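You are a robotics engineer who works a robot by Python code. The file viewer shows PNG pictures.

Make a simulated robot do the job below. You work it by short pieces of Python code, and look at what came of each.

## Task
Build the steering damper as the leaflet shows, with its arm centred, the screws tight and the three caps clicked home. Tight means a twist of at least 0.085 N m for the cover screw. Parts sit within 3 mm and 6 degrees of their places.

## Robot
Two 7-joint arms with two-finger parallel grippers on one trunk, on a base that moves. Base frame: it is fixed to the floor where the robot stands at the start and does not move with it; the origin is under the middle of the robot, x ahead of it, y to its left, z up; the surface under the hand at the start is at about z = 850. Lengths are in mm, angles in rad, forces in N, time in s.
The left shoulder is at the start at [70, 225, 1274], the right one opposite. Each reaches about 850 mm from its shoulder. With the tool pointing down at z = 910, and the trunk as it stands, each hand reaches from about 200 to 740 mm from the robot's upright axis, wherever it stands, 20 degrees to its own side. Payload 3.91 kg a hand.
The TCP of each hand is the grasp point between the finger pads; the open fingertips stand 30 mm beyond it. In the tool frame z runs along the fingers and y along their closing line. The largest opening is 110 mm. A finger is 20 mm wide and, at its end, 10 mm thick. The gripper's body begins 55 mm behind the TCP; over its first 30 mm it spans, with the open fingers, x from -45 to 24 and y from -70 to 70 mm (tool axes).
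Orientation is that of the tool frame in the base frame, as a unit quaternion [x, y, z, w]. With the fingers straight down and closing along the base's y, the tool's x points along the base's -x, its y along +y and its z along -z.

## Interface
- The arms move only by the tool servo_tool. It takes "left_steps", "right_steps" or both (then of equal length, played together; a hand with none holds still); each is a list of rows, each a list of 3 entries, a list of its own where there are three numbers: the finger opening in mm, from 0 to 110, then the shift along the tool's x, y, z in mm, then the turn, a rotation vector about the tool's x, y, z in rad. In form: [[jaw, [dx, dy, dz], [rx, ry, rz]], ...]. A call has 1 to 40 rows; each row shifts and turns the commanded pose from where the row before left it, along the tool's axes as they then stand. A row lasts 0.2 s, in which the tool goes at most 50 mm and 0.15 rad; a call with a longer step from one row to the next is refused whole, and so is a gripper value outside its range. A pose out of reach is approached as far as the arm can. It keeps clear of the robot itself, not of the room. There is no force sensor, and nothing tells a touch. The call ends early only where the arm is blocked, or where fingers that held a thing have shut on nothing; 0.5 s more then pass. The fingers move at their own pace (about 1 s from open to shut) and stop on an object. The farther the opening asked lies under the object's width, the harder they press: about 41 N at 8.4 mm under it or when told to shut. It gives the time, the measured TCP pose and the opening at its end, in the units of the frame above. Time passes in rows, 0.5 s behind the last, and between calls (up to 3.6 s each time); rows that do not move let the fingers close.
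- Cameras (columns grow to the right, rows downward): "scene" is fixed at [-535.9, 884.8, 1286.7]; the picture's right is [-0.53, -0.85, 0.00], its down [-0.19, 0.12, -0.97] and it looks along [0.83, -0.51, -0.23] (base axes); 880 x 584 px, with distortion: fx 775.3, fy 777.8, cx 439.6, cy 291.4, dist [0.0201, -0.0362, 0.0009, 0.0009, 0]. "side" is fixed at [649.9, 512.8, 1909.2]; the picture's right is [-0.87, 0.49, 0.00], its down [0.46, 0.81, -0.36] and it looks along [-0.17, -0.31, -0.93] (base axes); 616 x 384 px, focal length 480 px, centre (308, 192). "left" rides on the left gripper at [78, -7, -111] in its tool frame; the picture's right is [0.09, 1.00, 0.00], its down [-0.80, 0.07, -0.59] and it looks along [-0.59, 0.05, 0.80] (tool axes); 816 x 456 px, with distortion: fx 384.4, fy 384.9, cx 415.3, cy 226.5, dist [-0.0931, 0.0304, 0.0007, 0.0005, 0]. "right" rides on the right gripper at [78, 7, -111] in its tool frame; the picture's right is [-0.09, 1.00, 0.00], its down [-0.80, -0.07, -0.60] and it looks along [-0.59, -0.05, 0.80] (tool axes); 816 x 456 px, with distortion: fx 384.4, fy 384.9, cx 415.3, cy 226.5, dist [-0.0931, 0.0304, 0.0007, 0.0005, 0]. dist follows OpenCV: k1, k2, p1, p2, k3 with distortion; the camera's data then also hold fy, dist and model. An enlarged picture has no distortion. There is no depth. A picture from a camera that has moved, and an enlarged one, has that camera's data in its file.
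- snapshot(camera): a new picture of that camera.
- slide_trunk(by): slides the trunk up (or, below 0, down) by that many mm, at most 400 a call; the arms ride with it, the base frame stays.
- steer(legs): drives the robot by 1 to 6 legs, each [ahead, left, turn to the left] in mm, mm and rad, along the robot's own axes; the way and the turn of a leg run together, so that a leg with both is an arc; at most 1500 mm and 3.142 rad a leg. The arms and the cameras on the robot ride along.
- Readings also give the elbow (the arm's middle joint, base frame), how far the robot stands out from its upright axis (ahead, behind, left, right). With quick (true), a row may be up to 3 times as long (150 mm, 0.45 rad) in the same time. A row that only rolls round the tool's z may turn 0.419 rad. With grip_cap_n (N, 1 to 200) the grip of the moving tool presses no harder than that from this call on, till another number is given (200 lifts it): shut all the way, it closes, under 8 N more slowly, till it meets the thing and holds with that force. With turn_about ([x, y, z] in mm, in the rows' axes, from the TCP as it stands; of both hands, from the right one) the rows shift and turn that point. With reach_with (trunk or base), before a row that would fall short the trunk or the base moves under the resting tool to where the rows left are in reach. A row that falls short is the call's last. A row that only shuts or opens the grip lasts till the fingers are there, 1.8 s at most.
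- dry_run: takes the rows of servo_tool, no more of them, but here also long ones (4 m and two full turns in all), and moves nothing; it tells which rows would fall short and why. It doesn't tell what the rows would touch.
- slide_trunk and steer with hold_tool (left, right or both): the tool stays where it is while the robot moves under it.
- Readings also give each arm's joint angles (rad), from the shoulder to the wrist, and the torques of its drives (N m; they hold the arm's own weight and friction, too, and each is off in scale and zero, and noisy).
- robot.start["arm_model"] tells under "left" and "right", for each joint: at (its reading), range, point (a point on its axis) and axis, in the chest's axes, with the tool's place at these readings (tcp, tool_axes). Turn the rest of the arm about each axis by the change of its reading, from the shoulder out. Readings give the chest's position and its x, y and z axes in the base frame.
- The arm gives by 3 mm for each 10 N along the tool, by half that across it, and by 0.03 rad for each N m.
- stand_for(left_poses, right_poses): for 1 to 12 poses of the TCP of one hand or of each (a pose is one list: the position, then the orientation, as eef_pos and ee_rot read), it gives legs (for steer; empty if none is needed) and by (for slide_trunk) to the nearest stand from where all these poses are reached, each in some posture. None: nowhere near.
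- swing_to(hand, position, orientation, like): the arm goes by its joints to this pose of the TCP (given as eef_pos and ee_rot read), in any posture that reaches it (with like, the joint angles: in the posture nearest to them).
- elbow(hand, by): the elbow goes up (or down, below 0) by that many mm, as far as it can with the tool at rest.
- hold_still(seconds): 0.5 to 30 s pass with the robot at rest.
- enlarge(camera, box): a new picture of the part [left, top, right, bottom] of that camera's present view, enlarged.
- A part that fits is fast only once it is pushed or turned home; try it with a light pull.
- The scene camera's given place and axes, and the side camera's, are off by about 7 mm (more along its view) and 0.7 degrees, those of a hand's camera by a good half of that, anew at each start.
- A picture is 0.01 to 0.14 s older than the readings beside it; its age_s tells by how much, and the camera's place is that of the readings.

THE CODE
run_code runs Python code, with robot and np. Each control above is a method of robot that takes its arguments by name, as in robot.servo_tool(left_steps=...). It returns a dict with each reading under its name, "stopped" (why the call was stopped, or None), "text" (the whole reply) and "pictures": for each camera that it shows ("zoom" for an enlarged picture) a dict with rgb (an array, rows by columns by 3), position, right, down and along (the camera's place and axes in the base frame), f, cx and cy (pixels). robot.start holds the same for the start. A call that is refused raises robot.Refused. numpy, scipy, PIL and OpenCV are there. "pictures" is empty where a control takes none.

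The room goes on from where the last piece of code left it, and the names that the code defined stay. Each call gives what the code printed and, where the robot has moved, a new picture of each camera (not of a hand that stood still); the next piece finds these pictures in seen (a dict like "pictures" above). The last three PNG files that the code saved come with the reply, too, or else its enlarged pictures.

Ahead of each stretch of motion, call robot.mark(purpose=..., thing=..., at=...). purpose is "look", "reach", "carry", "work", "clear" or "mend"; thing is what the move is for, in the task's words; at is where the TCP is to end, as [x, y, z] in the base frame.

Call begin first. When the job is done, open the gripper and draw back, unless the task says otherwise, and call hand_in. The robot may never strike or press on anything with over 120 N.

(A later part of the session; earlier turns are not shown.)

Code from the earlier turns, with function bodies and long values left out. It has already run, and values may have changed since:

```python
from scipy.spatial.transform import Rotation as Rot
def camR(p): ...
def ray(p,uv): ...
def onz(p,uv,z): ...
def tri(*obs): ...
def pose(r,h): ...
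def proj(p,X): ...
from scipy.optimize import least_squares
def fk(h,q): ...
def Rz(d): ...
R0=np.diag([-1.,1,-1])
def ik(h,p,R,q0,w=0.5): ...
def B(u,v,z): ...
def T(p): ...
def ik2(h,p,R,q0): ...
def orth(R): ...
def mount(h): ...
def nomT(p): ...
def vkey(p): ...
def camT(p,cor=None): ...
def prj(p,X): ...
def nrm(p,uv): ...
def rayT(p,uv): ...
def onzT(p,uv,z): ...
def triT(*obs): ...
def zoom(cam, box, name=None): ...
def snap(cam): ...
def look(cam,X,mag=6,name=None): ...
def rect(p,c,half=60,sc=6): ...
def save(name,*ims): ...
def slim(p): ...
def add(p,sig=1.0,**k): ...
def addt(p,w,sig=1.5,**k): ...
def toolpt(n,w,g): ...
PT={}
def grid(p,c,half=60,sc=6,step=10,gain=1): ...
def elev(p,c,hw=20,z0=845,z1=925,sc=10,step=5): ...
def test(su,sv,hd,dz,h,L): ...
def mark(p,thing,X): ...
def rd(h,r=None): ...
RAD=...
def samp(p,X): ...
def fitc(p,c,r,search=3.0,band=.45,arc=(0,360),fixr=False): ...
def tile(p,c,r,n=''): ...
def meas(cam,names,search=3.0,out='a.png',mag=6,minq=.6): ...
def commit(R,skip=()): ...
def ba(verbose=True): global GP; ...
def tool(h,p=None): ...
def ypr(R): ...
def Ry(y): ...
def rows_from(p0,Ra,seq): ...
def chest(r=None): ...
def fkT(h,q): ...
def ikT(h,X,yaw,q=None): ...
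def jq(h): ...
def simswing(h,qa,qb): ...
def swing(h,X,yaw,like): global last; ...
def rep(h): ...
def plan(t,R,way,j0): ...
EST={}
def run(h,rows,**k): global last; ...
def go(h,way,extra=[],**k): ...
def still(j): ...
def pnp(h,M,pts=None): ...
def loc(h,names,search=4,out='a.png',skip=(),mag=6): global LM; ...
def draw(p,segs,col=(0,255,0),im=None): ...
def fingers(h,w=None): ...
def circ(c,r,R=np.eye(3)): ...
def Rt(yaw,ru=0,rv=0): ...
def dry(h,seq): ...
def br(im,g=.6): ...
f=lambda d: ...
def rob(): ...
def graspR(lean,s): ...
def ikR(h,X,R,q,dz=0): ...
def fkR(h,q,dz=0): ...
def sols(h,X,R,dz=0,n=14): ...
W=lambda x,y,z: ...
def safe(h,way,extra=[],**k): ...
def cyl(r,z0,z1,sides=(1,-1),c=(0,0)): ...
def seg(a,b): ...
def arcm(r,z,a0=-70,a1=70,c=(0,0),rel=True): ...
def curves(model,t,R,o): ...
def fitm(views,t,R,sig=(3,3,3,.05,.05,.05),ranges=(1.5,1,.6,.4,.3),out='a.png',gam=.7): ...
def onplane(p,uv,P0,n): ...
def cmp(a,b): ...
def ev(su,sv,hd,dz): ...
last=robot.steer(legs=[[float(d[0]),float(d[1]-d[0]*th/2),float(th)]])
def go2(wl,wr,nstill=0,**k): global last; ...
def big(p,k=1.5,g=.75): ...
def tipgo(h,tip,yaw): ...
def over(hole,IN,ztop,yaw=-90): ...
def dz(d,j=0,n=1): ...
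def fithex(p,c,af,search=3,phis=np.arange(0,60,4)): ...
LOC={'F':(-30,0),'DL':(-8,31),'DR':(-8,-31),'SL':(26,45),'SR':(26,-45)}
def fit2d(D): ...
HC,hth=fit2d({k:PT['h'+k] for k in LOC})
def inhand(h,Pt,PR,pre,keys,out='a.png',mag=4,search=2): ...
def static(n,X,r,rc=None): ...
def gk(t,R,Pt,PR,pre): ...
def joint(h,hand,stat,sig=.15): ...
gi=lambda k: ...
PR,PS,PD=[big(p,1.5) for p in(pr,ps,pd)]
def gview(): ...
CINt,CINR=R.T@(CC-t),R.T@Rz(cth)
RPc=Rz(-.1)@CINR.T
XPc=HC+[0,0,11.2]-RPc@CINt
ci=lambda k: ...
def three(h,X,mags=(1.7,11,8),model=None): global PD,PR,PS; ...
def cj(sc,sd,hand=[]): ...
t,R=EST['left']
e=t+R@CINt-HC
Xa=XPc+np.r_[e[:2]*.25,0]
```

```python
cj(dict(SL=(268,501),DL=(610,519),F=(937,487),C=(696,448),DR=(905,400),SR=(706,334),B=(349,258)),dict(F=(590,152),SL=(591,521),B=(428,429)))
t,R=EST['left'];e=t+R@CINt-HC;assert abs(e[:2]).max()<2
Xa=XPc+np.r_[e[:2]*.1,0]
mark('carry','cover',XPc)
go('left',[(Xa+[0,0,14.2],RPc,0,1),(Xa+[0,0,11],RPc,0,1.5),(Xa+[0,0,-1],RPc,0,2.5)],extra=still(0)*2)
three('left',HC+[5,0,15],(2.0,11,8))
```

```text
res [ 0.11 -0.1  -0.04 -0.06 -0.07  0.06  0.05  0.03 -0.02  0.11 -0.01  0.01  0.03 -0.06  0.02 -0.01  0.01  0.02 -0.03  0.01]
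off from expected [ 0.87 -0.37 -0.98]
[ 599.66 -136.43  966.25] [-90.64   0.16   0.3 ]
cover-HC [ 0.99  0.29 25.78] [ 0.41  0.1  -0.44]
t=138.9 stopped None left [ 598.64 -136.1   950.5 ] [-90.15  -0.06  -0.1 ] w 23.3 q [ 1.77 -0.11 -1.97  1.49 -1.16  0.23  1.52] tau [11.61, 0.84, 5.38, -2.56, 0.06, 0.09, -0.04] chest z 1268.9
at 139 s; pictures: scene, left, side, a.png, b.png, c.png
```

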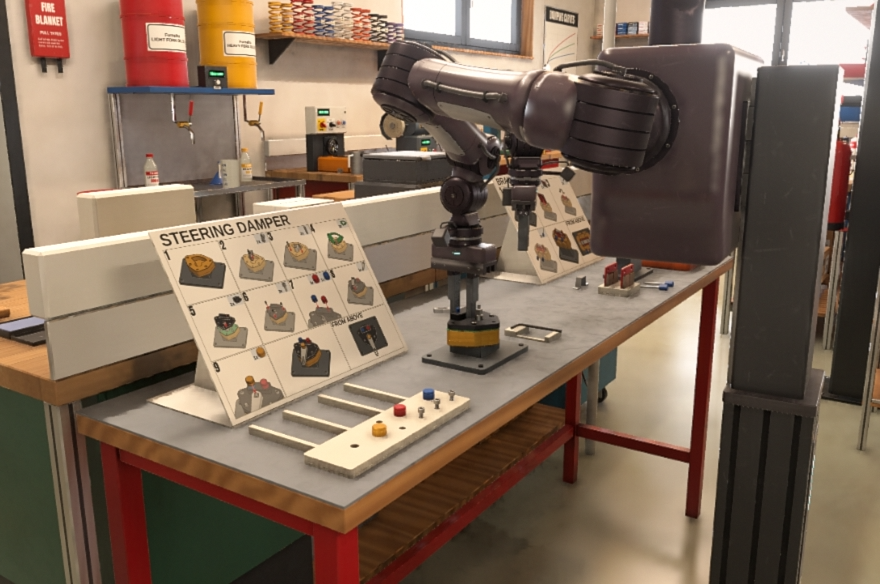

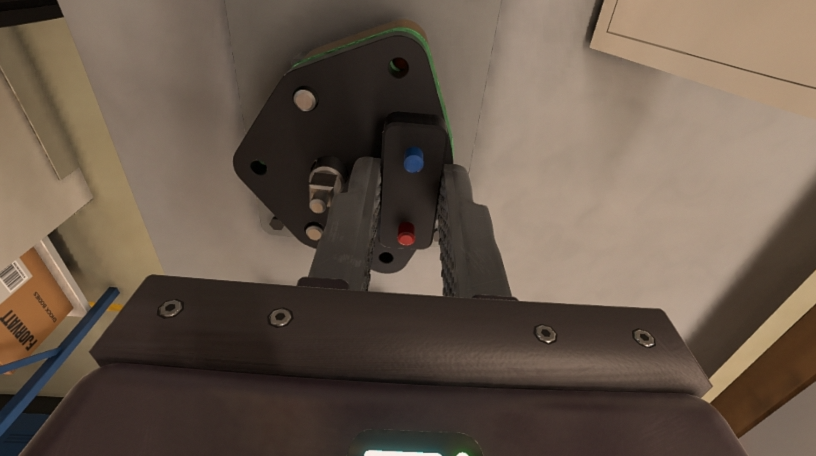

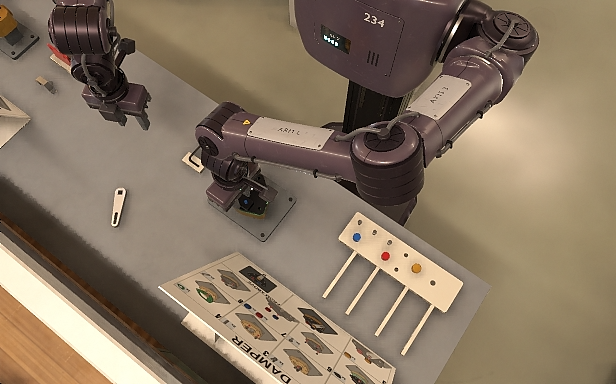

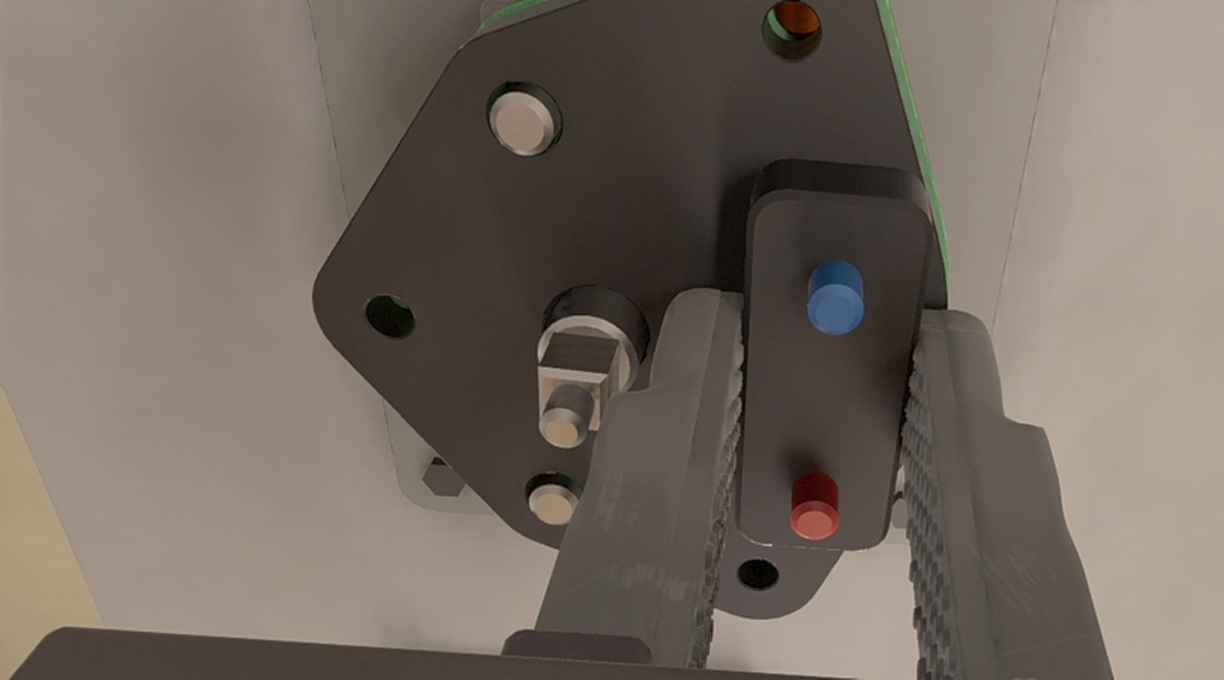

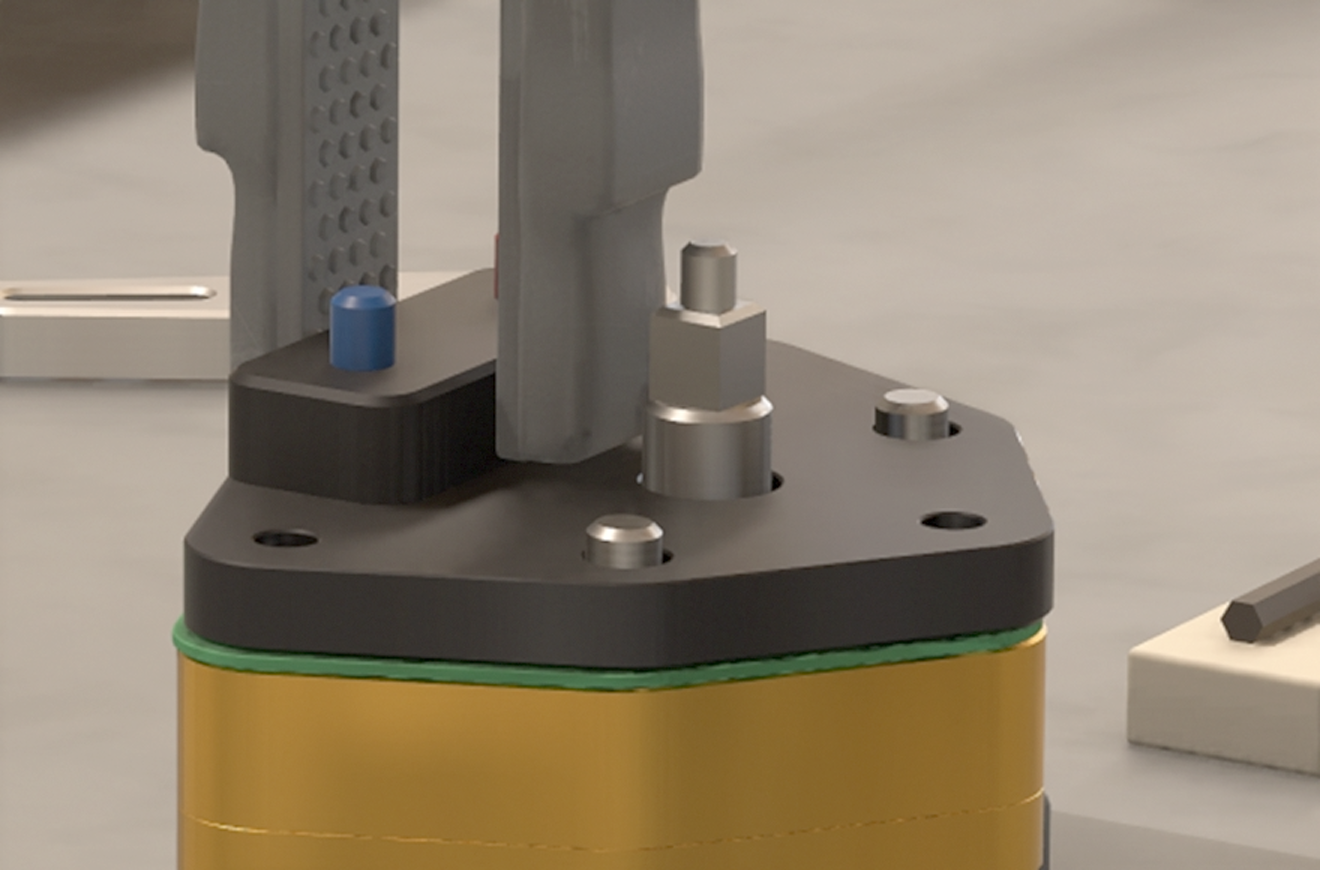

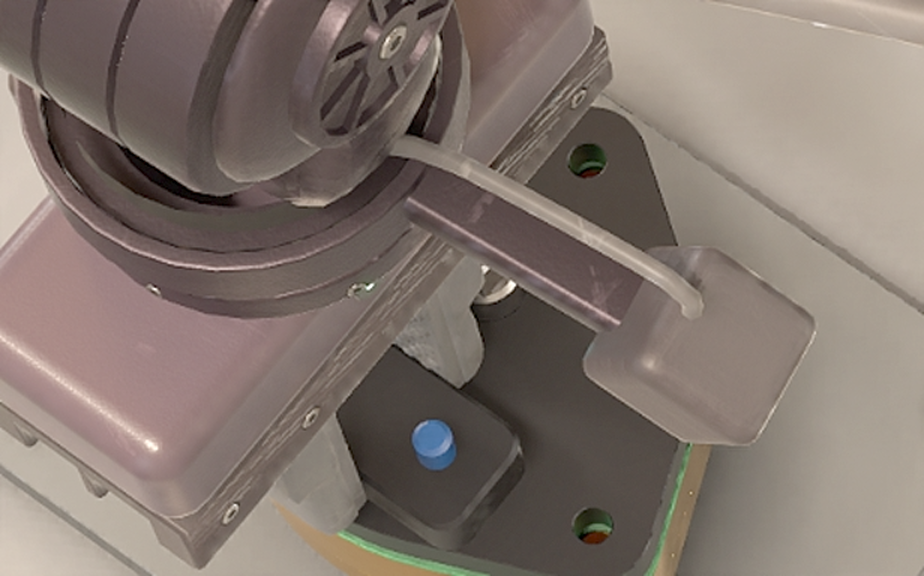

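```python
cj(dict(SL=(286,538),DL=(629,556),F=(954,520),C=(710,480),DR=(917,429),B=(363,291)),dict(F=(587,160),SL=(593,525),B=(433,438)))
t,R=EST['left']
for k in('F','SL','SR'): print(k,t+R@ci(k)-PT['h'+k])
save('a.png',np.zeros((8,8,3),np.uint8))
```

```text
res [ 0.08 -0.06 -0.11 -0.05 -0.14  0.12  0.13  0.02 -0.01 -0.03  0.05 -0.01  0.09  0.17  0.04  0.11 -0.11 -0.27]
off from expected [-0.88 -0.08  1.09]
[ 597.83 -136.33  951.81] [-89.99   0.01  -0.08]
cover-HC [-0.75 -0.21 11.25] [ 0.03 -0.06  0.21]
F [-0.75 -0.27 11.23]
SL [-0.83 -0.17 11.31]
SR [-0.66 -0.17 11.25]
at 139 s; pictures: a.png
```

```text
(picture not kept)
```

```python
run('left',[[0.,[.1,.5,-1.0],[0,0,0]]]+still(0)*2)
def cauto():
    t,R=EST['left'];st=[]
    for cam,keys,mag in(('scene',['SL','F'],22),('side',['SL','F'],12)):
        for k in keys:
            X=t+R@ci(k);p=look(cam,X,mag);c,r,q=fitc(p,X,3.6,2,fixr=True,band=.6);st.append((p,ci(k),prj(p,c)));print(cam,k,(c-PT['h'+k])[:2],'%.2f'%q)
cauto();three('left',HC+[5,0,15],(2.0,11,8))
```

```text
t=139.9 stopped None left [ 598.59 -135.75  951.2 ] [-90.15  -0.06  -0.1 ] w 23.3 q [ 1.77 -0.11 -1.97  1.48 -1.16  0.23  1.52] tau [11.81, 0.97, 5.23, -3.19, 0.06, 0.02, -0.08] chest z 1268.8
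scene SL [ 0.65 -0.22] 0.36
scene F [ 0.55 -0.49] 0.49
side SL [0.04 0.59] 0.43
side F [-0.06 -0.02] 0.38
at 140 s; pictures: scene, side, a.png, b.png, c.png
```

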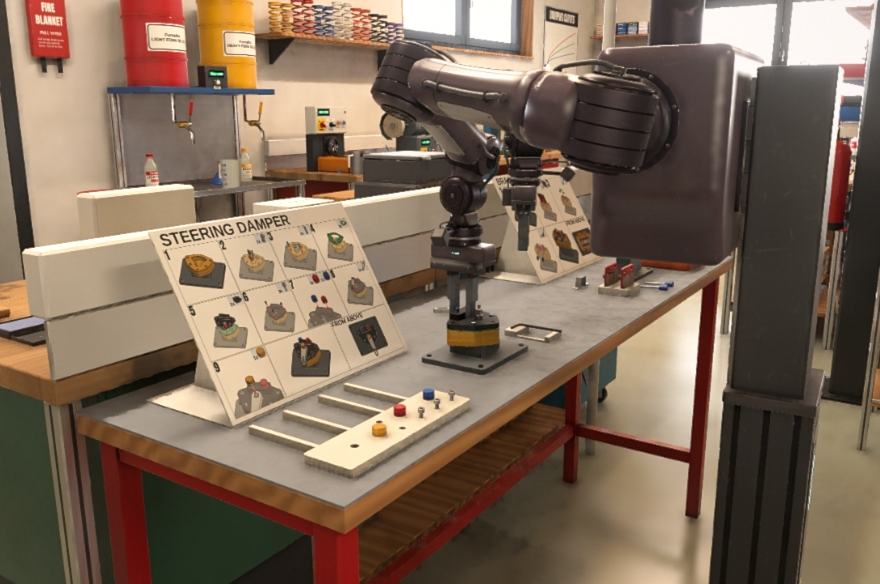

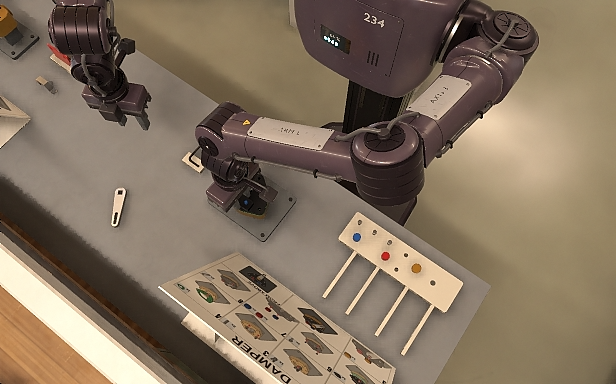

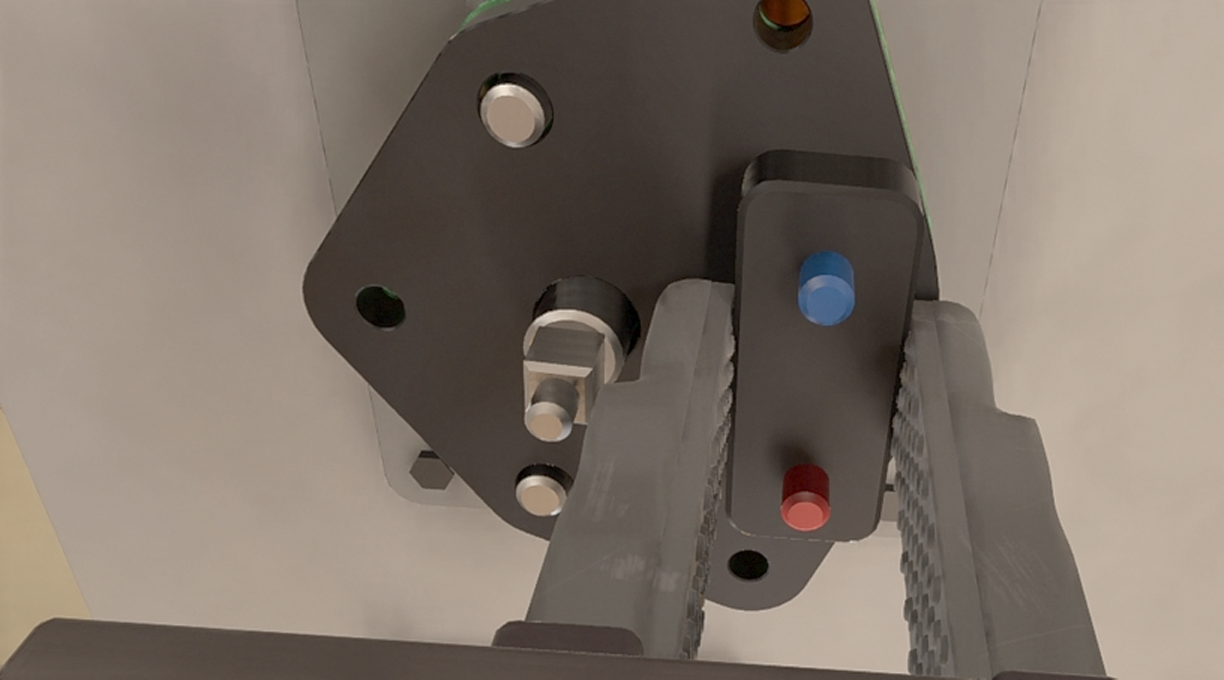

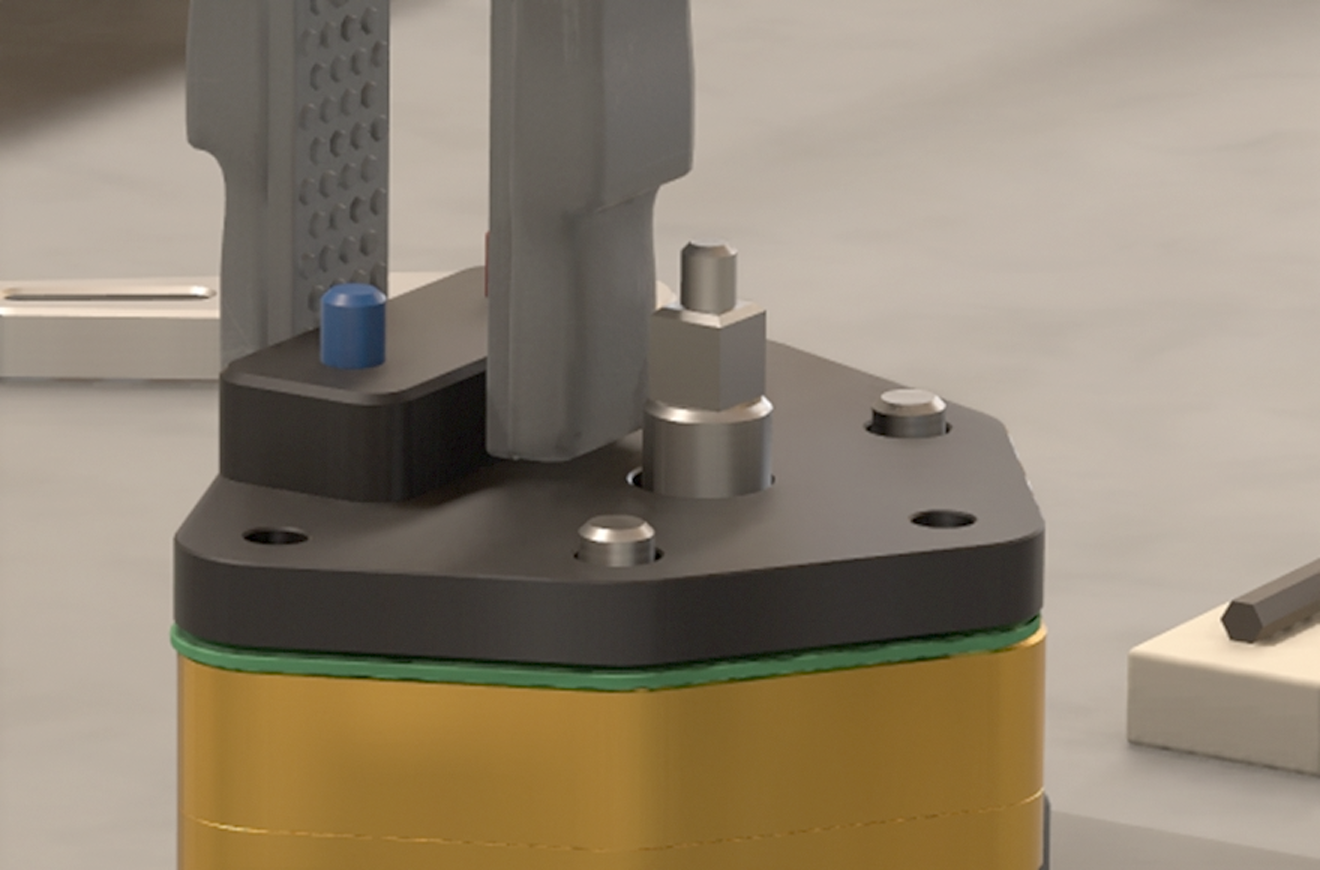

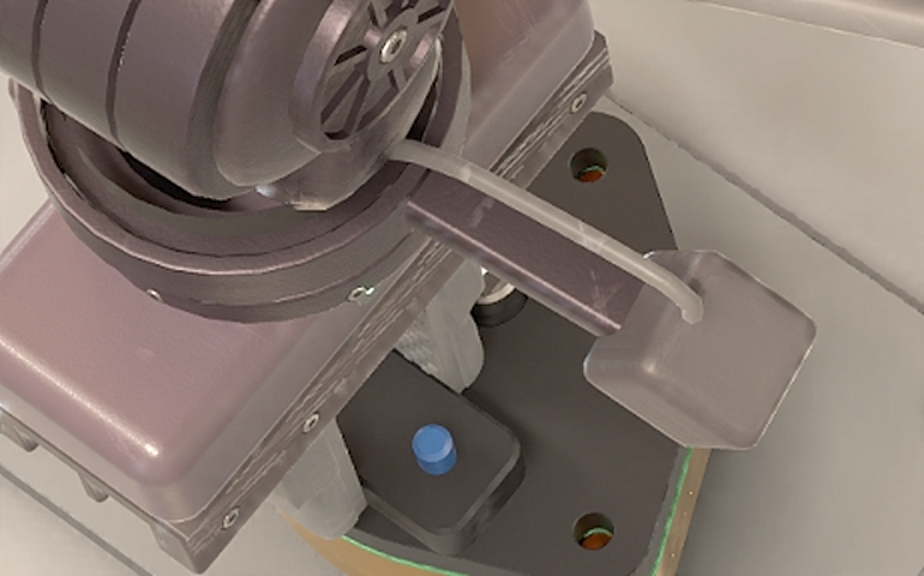

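```python
cj(dict(SL=(276,536),DL=(619,554),F=(944,518.5),C=(700,479),DR=(908,427),B=(353,289)),dict(F=(588,165),SL=(593.5,530),B=(433,442)))
t,R=EST['left'];KC=t+R@CINt;KC[2]=HC[2]+11.2;kth=ypr(R@CINR@R0)[0];print(KC,kth)
for k in list(LOC)+['C','B','R']: PT['k'+k]=KC+Rz(kth)@(CINR.T@(ci(k)-CINt));RAD['k'+k]=RAD['c'+k]
mark('clear','cover',t+[0,0,38])
run('left',still(29))
safe('left',[(t+[0,0,30],R,29,10)])
mark('reach','cover screw',[*PT['s1'][:2],902])
safe('left',[(t+[-8,15,42],-82,24,25,10),([490,70,950],-18,24,35,15),([*PT['s1'][:2],928],-10,24,20,6),([*PT['s1'][:2],913],-10,24,8)],extra=still(24)*2)
RAD.update(s1=4.4,s2=4.4,s3=4.4)
loc('left',['red','blue','s1','s2','s3','gold'],mag=5,out='a.png')
look('scene',HC+[5,0,15],11,'b.png');look('side',HC+[5,0,15],8,'c.png');
```

```text
res [ 0.1  -0.06 -0.09 -0.02 -0.1   0.12  0.19 -0.06 -0.04  0.01  0.12 -0.02  0.03  0.13  0.03  0.12 -0.03 -0.11]
off from expected [0.72 0.74 0.29]
[ 598.55 -135.59  952.1 ] [-90.03  -0.05  -0.09]
cover-HC [-0.    0.54 11.51] [ 0.03 -0.11  0.17]
[ 564.52 -135.77  919.57] 0.17447378136314382
t=140.7 stopped None left [ 598.66 -135.12  951.7 ] [-90.15   0.    -0.  ] w 29.3 q [ 1.77 -0.11 -1.97  1.49 -1.16  0.23  1.52] tau [11.32, 0.94, 5.15, -3.08, -0.06, 0.02, -0.06] chest z 1268.9
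t=141.7 stopped None left [ 599.   -134.62  982.2 ] [-90.15  -0.06  -0.1 ] w 29.3 q [ 1.83 -0.09 -1.92  1.51 -1.21  0.27  1.53] tau [11.68, 1.06, 5.63, -3.46, -0.08, 0.03, -0.05] chest z 1268.9
t=144.9 stopped None left [471.97  99.98 910.  ] [-9.97 -0.01 -0.36] w 24.2 q [ 1.69  0.76 -2.09  2.29 -1.17 -0.22  2.78] tau [9.19, 0.08, 4.19, 2.86, 0.02, 0.06, -0.07] chest z 1268.4
red d=[-1.14 -0.89] r=7.94 q=0.80 | blue d=[-0.96 -0.61] r=8.03 q=0.40 | s1 d=[-0.99 -0.62] r=4.39 q=0.90 | s2 d=[-0.98 -0.78] r=4.40 q=0.93 | s3 d=[-1.   -0.75] r=4.52 q=0.62 | gold d=[-1.23 -1.48] r=8.91 q=0.87 | 
pnp res mm 0.052 max 0.1
off from expected [-0.69  0.5  -2.56] [-0.09 -0.02  0.05]
TOOL left [470.25  99.07 910.44] [-9.95 -0.02 -0.09] tip [470.26  99.02 880.44]
at 145 s; pictures: scene, left, side, a.png, b.png, c.png
```

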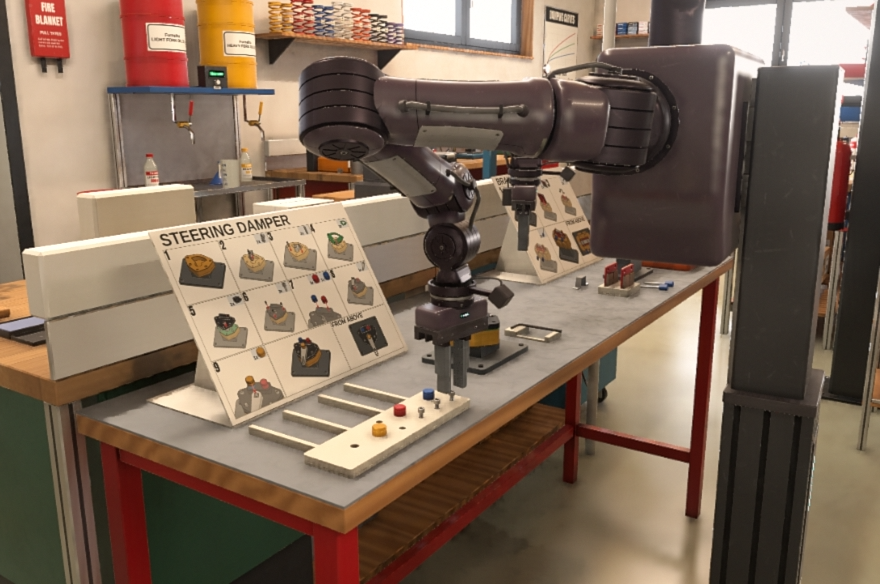

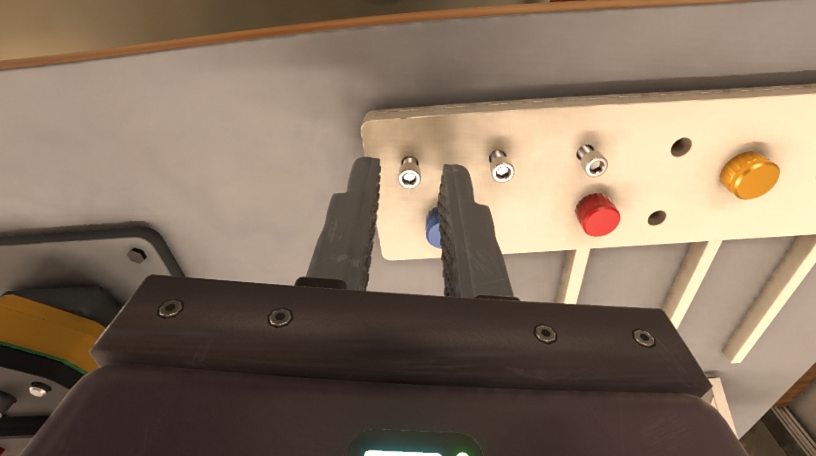

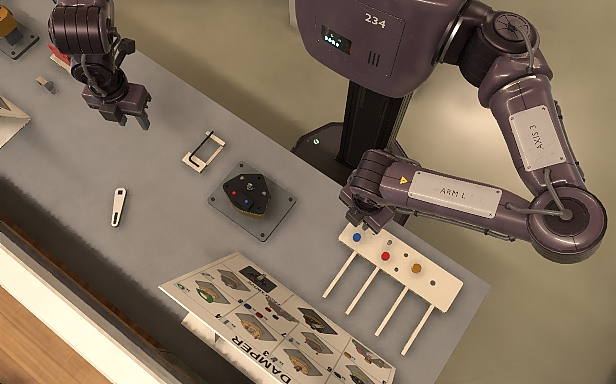

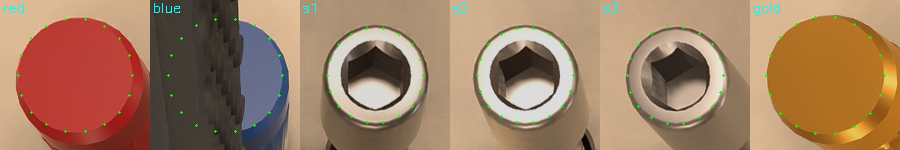

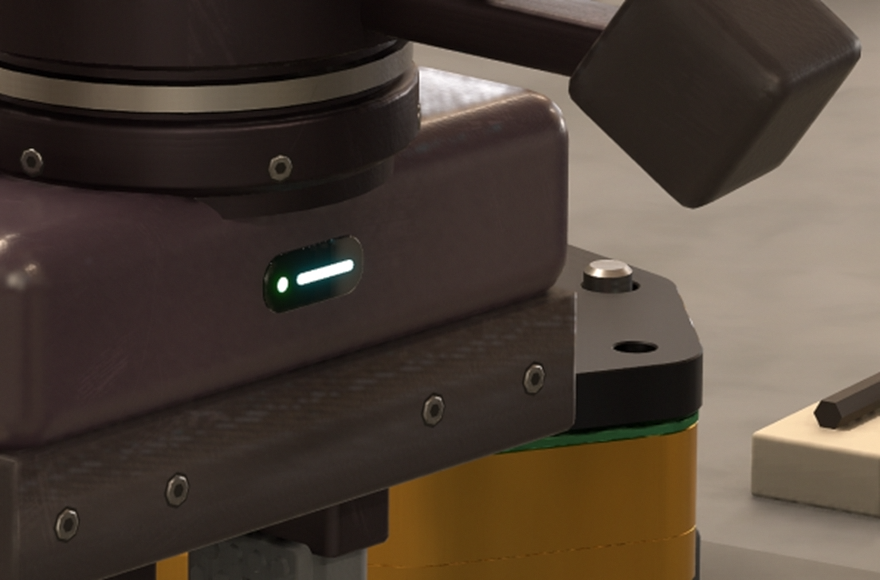

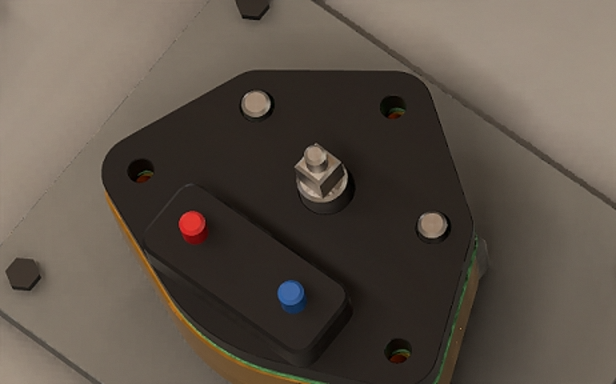

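```python
CMD={'left':(np.r_[PT['s1'][:2],913],Ry(-10))}
_go=go
def go(h,way,extra=[],**k):
    s=_go(h,way,extra,**k);CMD[h]=EST[h];return s
def blend(h,g=.55):
    (a,Ra),(b,Rb)=CMD[h],EST[h];EST[h]=(a+g*(b-a),Rot.from_rotvec(g*Rot.from_matrix(Rb@Ra.T).as_rotvec()).as_matrix()@Ra)
blend('left');go('left',[([*PT['s1'][:2],902.2],-10,20,3)],extra=still(20))
loc('left',['red','s1','s2','s3','gold'],mag=5,out='a.png')
t,R=EST['left'];print(R.T@(PT['s1']-t))
```

```text
t=146.0 stopped None left [471.44  99.56 902.6 ] [-10.08   0.07  -0.22] w 20.5 q [ 1.67  0.75 -2.1   2.27 -1.16 -0.23  2.77] tau [8.63, -0.28, 4.43, 2.45, 0.1, -0.07, -0.06] chest z 1268.4
red d=[ 0.45 -0.37] r=7.98 q=0.81 | s1 d=[ 0.43 -0.51] r=4.41 q=0.83 | s2 d=[ 0.45 -0.48] r=4.42 q=0.98 | s3 d=[ 0.44 -0.32] r=4.54 q=0.69 | gold d=[ 0.25 -0.74] r=8.94 q=0.87 | 
pnp res mm 0.051 max 0.08
off from expected [0.04 0.08 0.6 ] [-0.06 -0.02  0.01]
TOOL left [470.98  98.65 902.8 ] [-9.99 -0.02 -0.06] tip [470.99  98.62 872.8 ]
[ 0.04 -0.06 25.68]
at 146 s; pictures: scene, left, side, a.png
```

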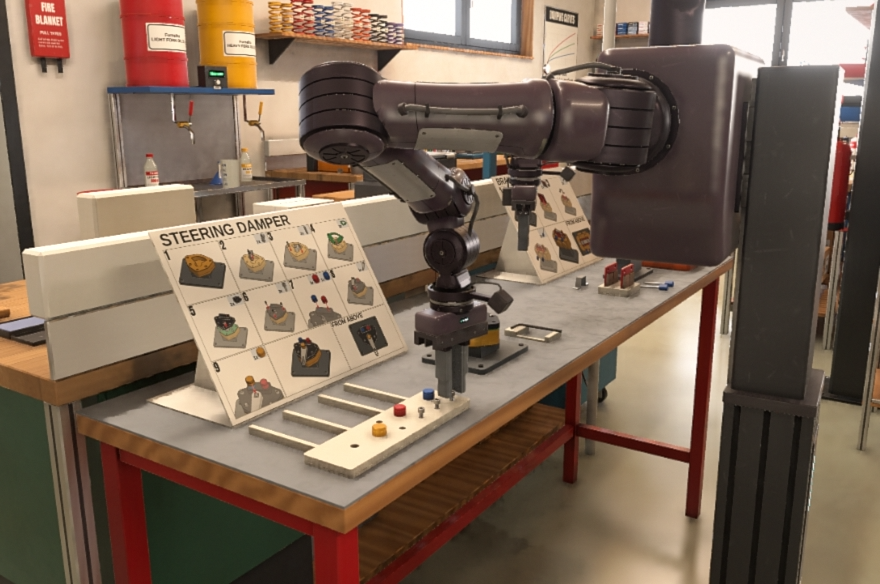

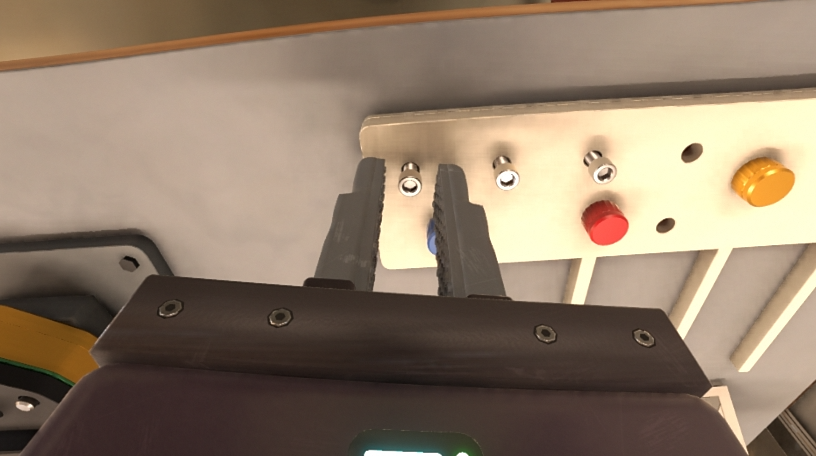

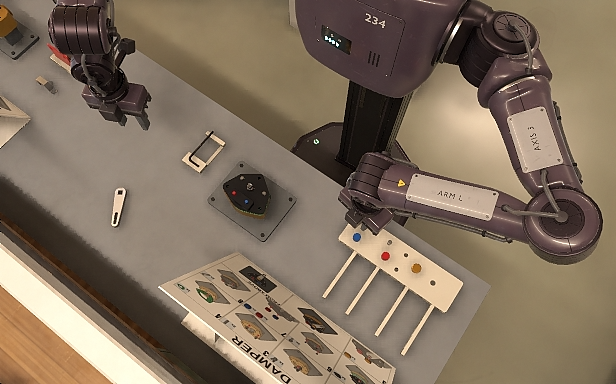

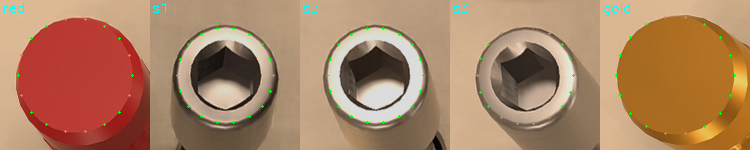

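```python
run('left',dz(.6,20)+still(0))
loc('left',['red','s2','s3','gold'],mag=5,out=None)
def headin(z,out='c.png'):
    t,R=tool('left');X=t+R@[0,0,z];pl=look('left',X,7);c,r,q=fitc(pl,X,4.41,1.5);I=R.T@(c-t);print('head in tool',I,'r %.2f q %.2f'%(r,q))
    if out: save(out,draw(big(pl,1),[circ(c,r)]))
    return I
t,R=EST['left'];SIN=headin(t[2]-PT['s1'][2]);assert 7.5<last['left_gripper_width']<10.5
SY=-28;G=over(PT['kF'],SIN,0,SY);G[2]=0
mark('carry','cover screw',G+[0,0,956])
safe('left',[(t+[0,0,14],-10,0,5),(t+[6,-15,55],-12,0,22,15),(G+[-4,45,988],SY,0,35,15),(G+[0,0,986],SY,0,18,5),(G+[0,0,975],SY,0,4)],extra=still(0)*2)
RAD.update(kB=2.55,kR=2.55)
loc('left',['kF','kSL','kSR','kB','kR'],mag=5,out='a.png')
t,R=EST['left'];top=t+R@SIN;print(top-PT['kF'])
ps=look('scene',top-[0,0,18],18);save('b.png',draw(ps,curves([cyl(3,-24,-6)],top,R@R0,camT(ps)[0])),elev(ps,top,10,top[2]-36,top[2]+2,15,1))
```

```text
t=146.9 stopped None left [470.96  99.23 902.1 ] [-10.08   0.07  -0.22] w 8.1 q [ 1.67  0.75 -2.1   2.26 -1.16 -0.23  2.77] tau [8.81, -0.34, 4.33, 2.4, 0.0, 0.0, -0.06] chest z 1268.4
red d=[ 0.44 -0.3 ] r=7.99 q=0.81 | s2 d=[ 0.41 -0.44] r=4.42 q=0.99 | s3 d=[ 0.39 -0.26] r=4.54 q=0.68 | gold d=[ 0.21 -0.64] r=8.95 q=0.86 | 
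pnp res mm 0.055 max 0.09
off from expected [-0.53 -0.38 -0.32] [ 0.01  0.06 -0.04]
TOOL left [470.45  98.27 902.48] [-10.03   0.04  -0.05] tip [470.43  98.25 872.48]
head in tool [-0.44 -0.06 25.35] r 4.32 q 0.53
t=150.8 stopped None left [ 535.56 -136.15  975.8 ] [-27.99   0.05  -0.1 ] w 8.1 q [ 1.78 -0.05 -1.85  1.73 -1.24  0.16  2.78] tau [10.7, 1.33, 5.6, -1.36, -0.03, 0.02, -0.07] chest z 1269.8
kF d=[-1.92 -0.98] r=3.55 q=0.73 | kSL d=[-2.02 -0.84] r=3.71 q=0.76 | kSR d=[4.09 3.9 ] r=3.82 q=0.32 | kB d=[-1.99 -0.72] r=2.54 q=0.80 | kR d=[-4.07 -1.25] r=2.53 q=0.30 | 
pnp res mm 0.033 max 0.05
off from expected [ 1.46 -0.42  0.93] [-0.04 -0.17 -0.16]
TOOL left [ 535.62 -136.03  975.93] [-28.16  -0.17  -0.04] tip [ 535.71 -136.05  945.93]
[ 1.53 -0.44 31.01]
at 151 s; pictures: scene, left, side, c.png, a.png, b.png
```

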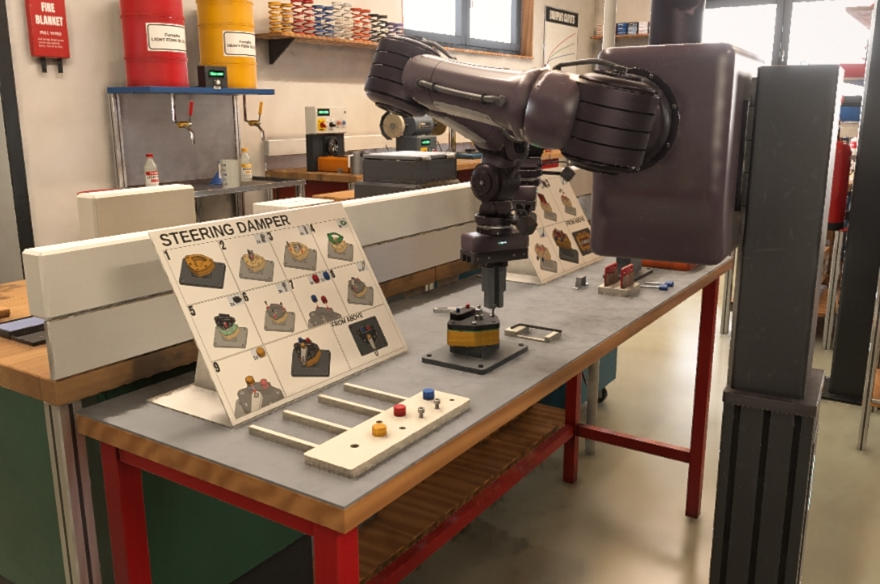

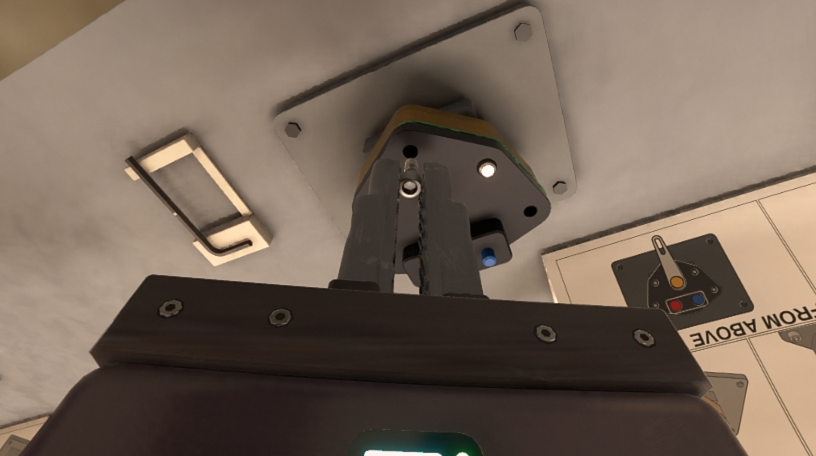

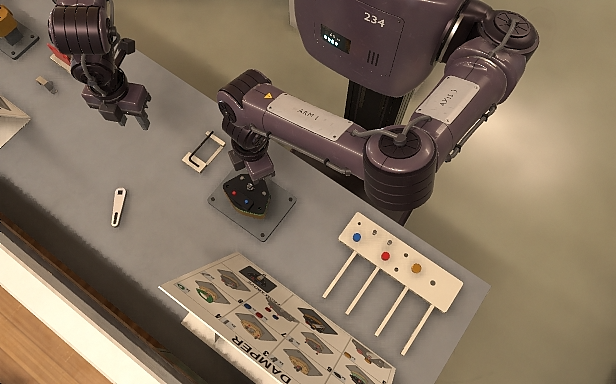

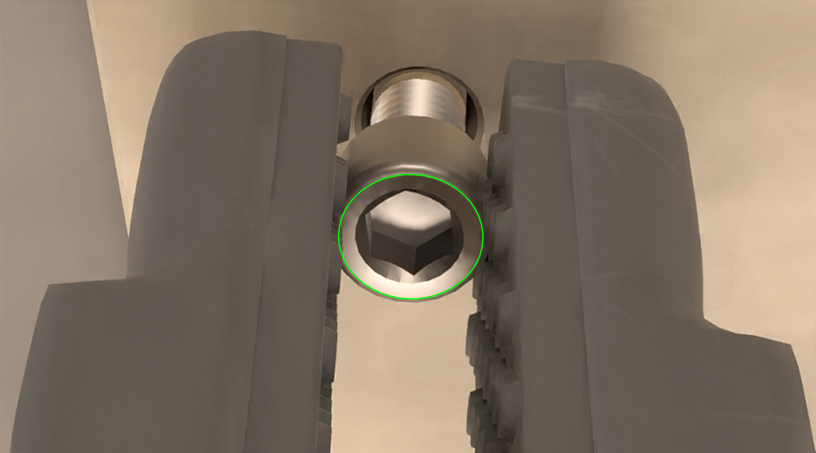

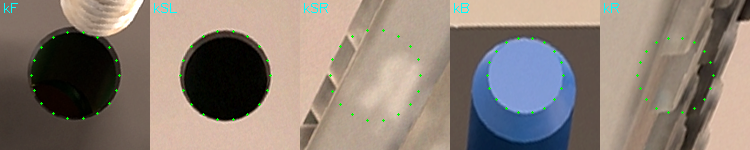

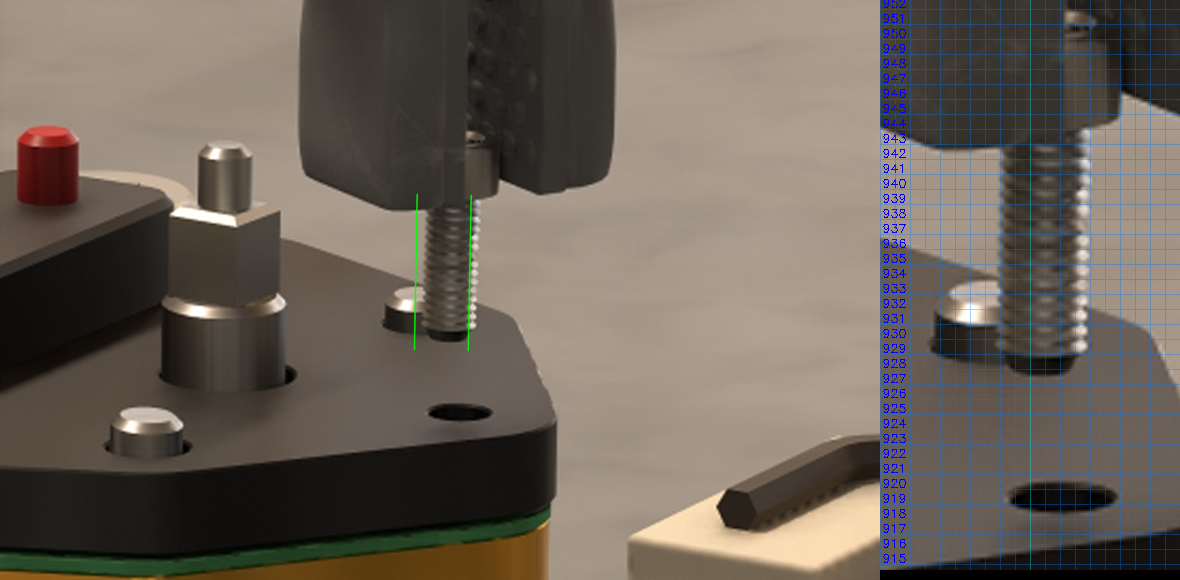

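```python
KN=['kF','kSL','kSR','kB','kR']
three('left',HC+[5,0,15],(2.3,12,9),[circ(PT[k],RAD[k]) for k in KN]+[circ(PT[k],4.3) for k in('bFL','bBL','bFR','bBR')])
```

```text
at 151 s; pictures: a.png, b.png, c.png
```

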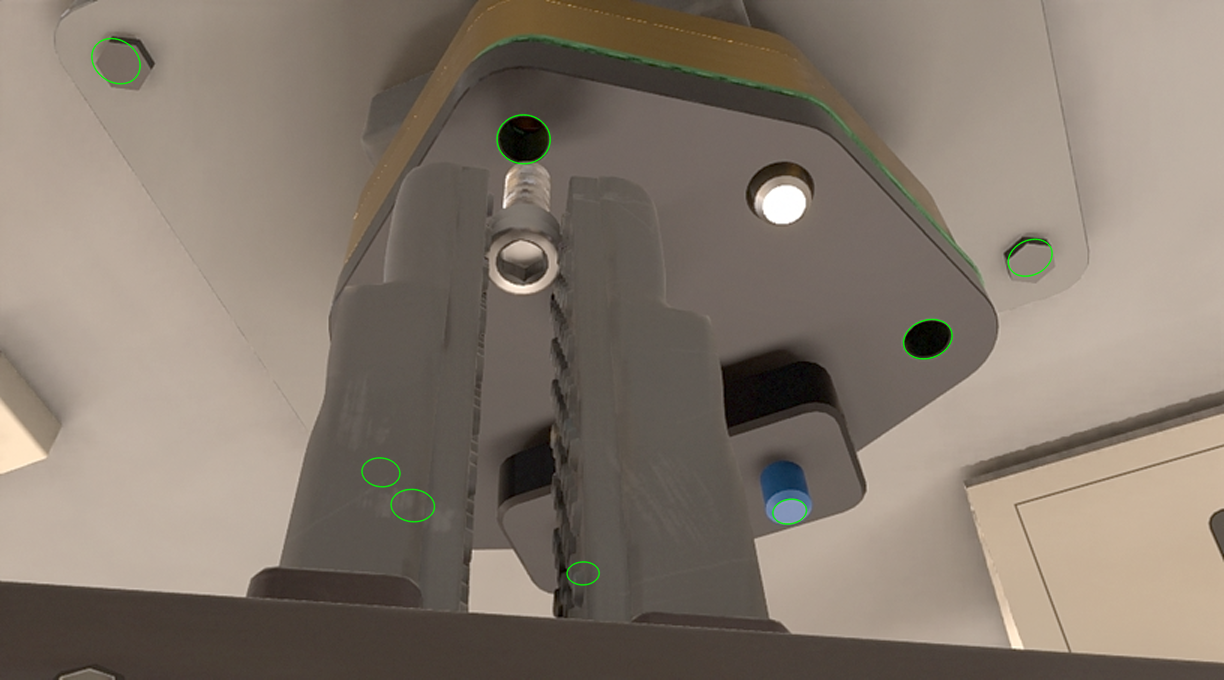

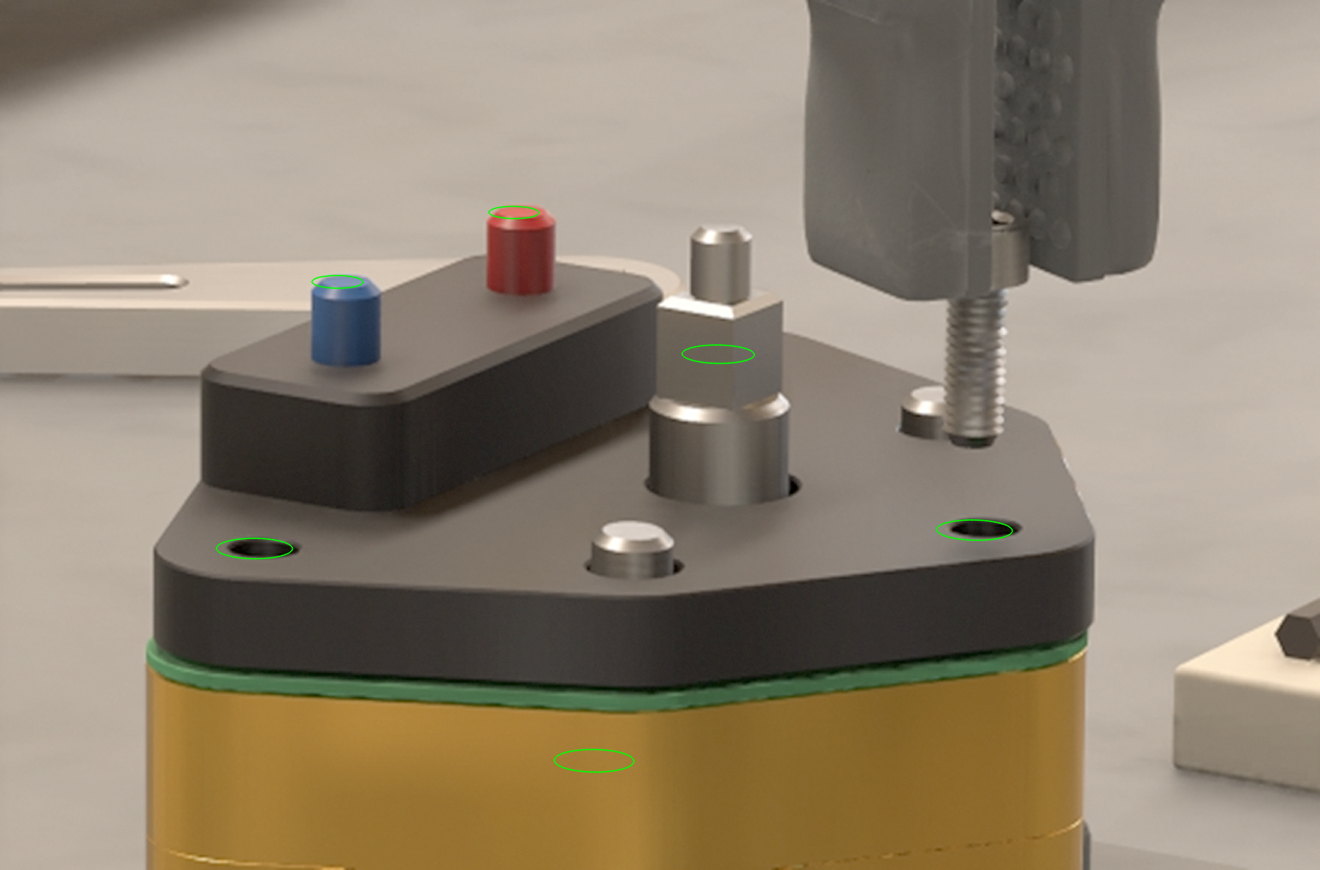

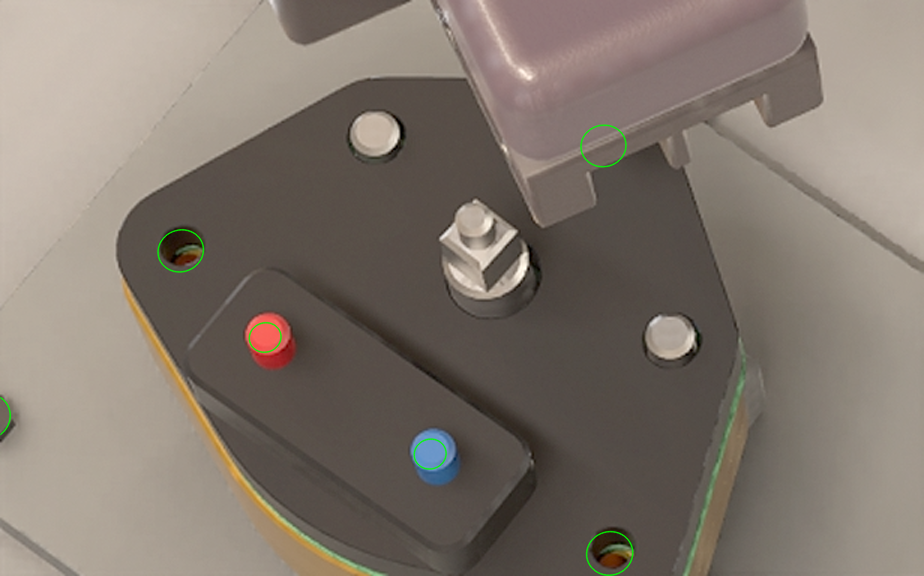

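```python
LOC3={**{k:np.r_[v,0.] for k,v in LOC.items()},'C':np.zeros(3),'B':np.array([34,17,20.]),'R':np.array([34,-17,20.])}
def coverfit(obs):
    global KC,kth
    def f(x): return np.concatenate([(prj(p,x[:3]+Rz(x[3])@LOC3[k])-uv)*np.linalg.norm(camT(p)[0]-HC)/p['f'] for p,k,uv in obs])
    s=least_squares(f,np.r_[KC,kth]);KC,kth=s.x[:3],s.x[3];print('cover-HC',KC-HC,kth-hth,'res',s.fun.std().round(2))
    for k in LOC3: PT['k'+k]=KC+Rz(kth)@LOC3[k]
coverfit([(PS,'SL',(261,548)),(PS,'F',(983,528)),(PS,'B',(346,281)),(PS,'R',(521,211)),(PD,'SL',(611,549)),(PD,'SR',(182,247)),(PD,'B',(432.5,450)),(PD,'R',(267,333))])
t,R=EST['left']=pnp('left',LM);top=t+R@SIN;print(top-PT['kF'],prj(PS,top+R@[0,0,21]),'seen 973')
blend('left',.7)
go('left',[(over(PT['kF'],SIN,KC[2]+22.4+1.5,SY),SY,0,2)],extra=still(0)*2)
def sview(hole,names=['kSL','kB','kSR','kR','kF']):
    loc('left',names,mag=5,out='a.png');t,R=EST['left'];top=t+R@SIN;print('top-cover hole',top-PT['k'+hole],'top-housing hole',(top-PT['h'+hole])[:2])
    ps=look('scene',PT['k'+hole]+[0,0,8],22);pl=big(look('left',PT['k'+hole]+[0,0,8],6),1,.6)
    save('b.png',*[draw(p,curves([cyl(3,-21,-6),arcm(4.41,0,0,350)],top,R@R0,camT(p)[0])+[circ(PT['k'+hole],3.75)]) for p in(ps,pl)])
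sview('F',['kSL','kB','kF'])
```

```text
cover-HC [-0.75  0.36 11.32] 0.16101453904968183 res 0.08
pnp res mm 0.03 max 0.04
[ 1.53 -0.41 31.05] [971.55 427.89] seen 973
t=152.1 stopped None left [ 535.76 -135.25  967.8 ] [-27.99   0.05  -0.1 ] w 8.1 q [ 1.77 -0.05 -1.87  1.72 -1.23  0.15  2.78] tau [10.44, 0.95, 5.81, -1.71, 0.0, -0.02, -0.05] chest z 1269.8
kSL d=[-1.23  0.2 ] r=3.71 q=0.66 | kB d=[-1.2   0.33] r=2.57 q=0.69 | kF d=[-1.    0.09] r=3.63 q=0.63 | 
pnp res mm 0.022 max 0.04
off from expected [ 0.84  0.22 -0.51] [-0.08 -0.14 -0.14]
TOOL left [ 534.25 -135.61  968.44] [-28.14  -0.14  -0.08] tip [ 534.32 -135.65  938.44]
top-cover hole [ 0.9   0.18 23.4 ] top-housing hole [0.15 0.46]
at 152 s; pictures: scene, left, side, a.png, b.png
```

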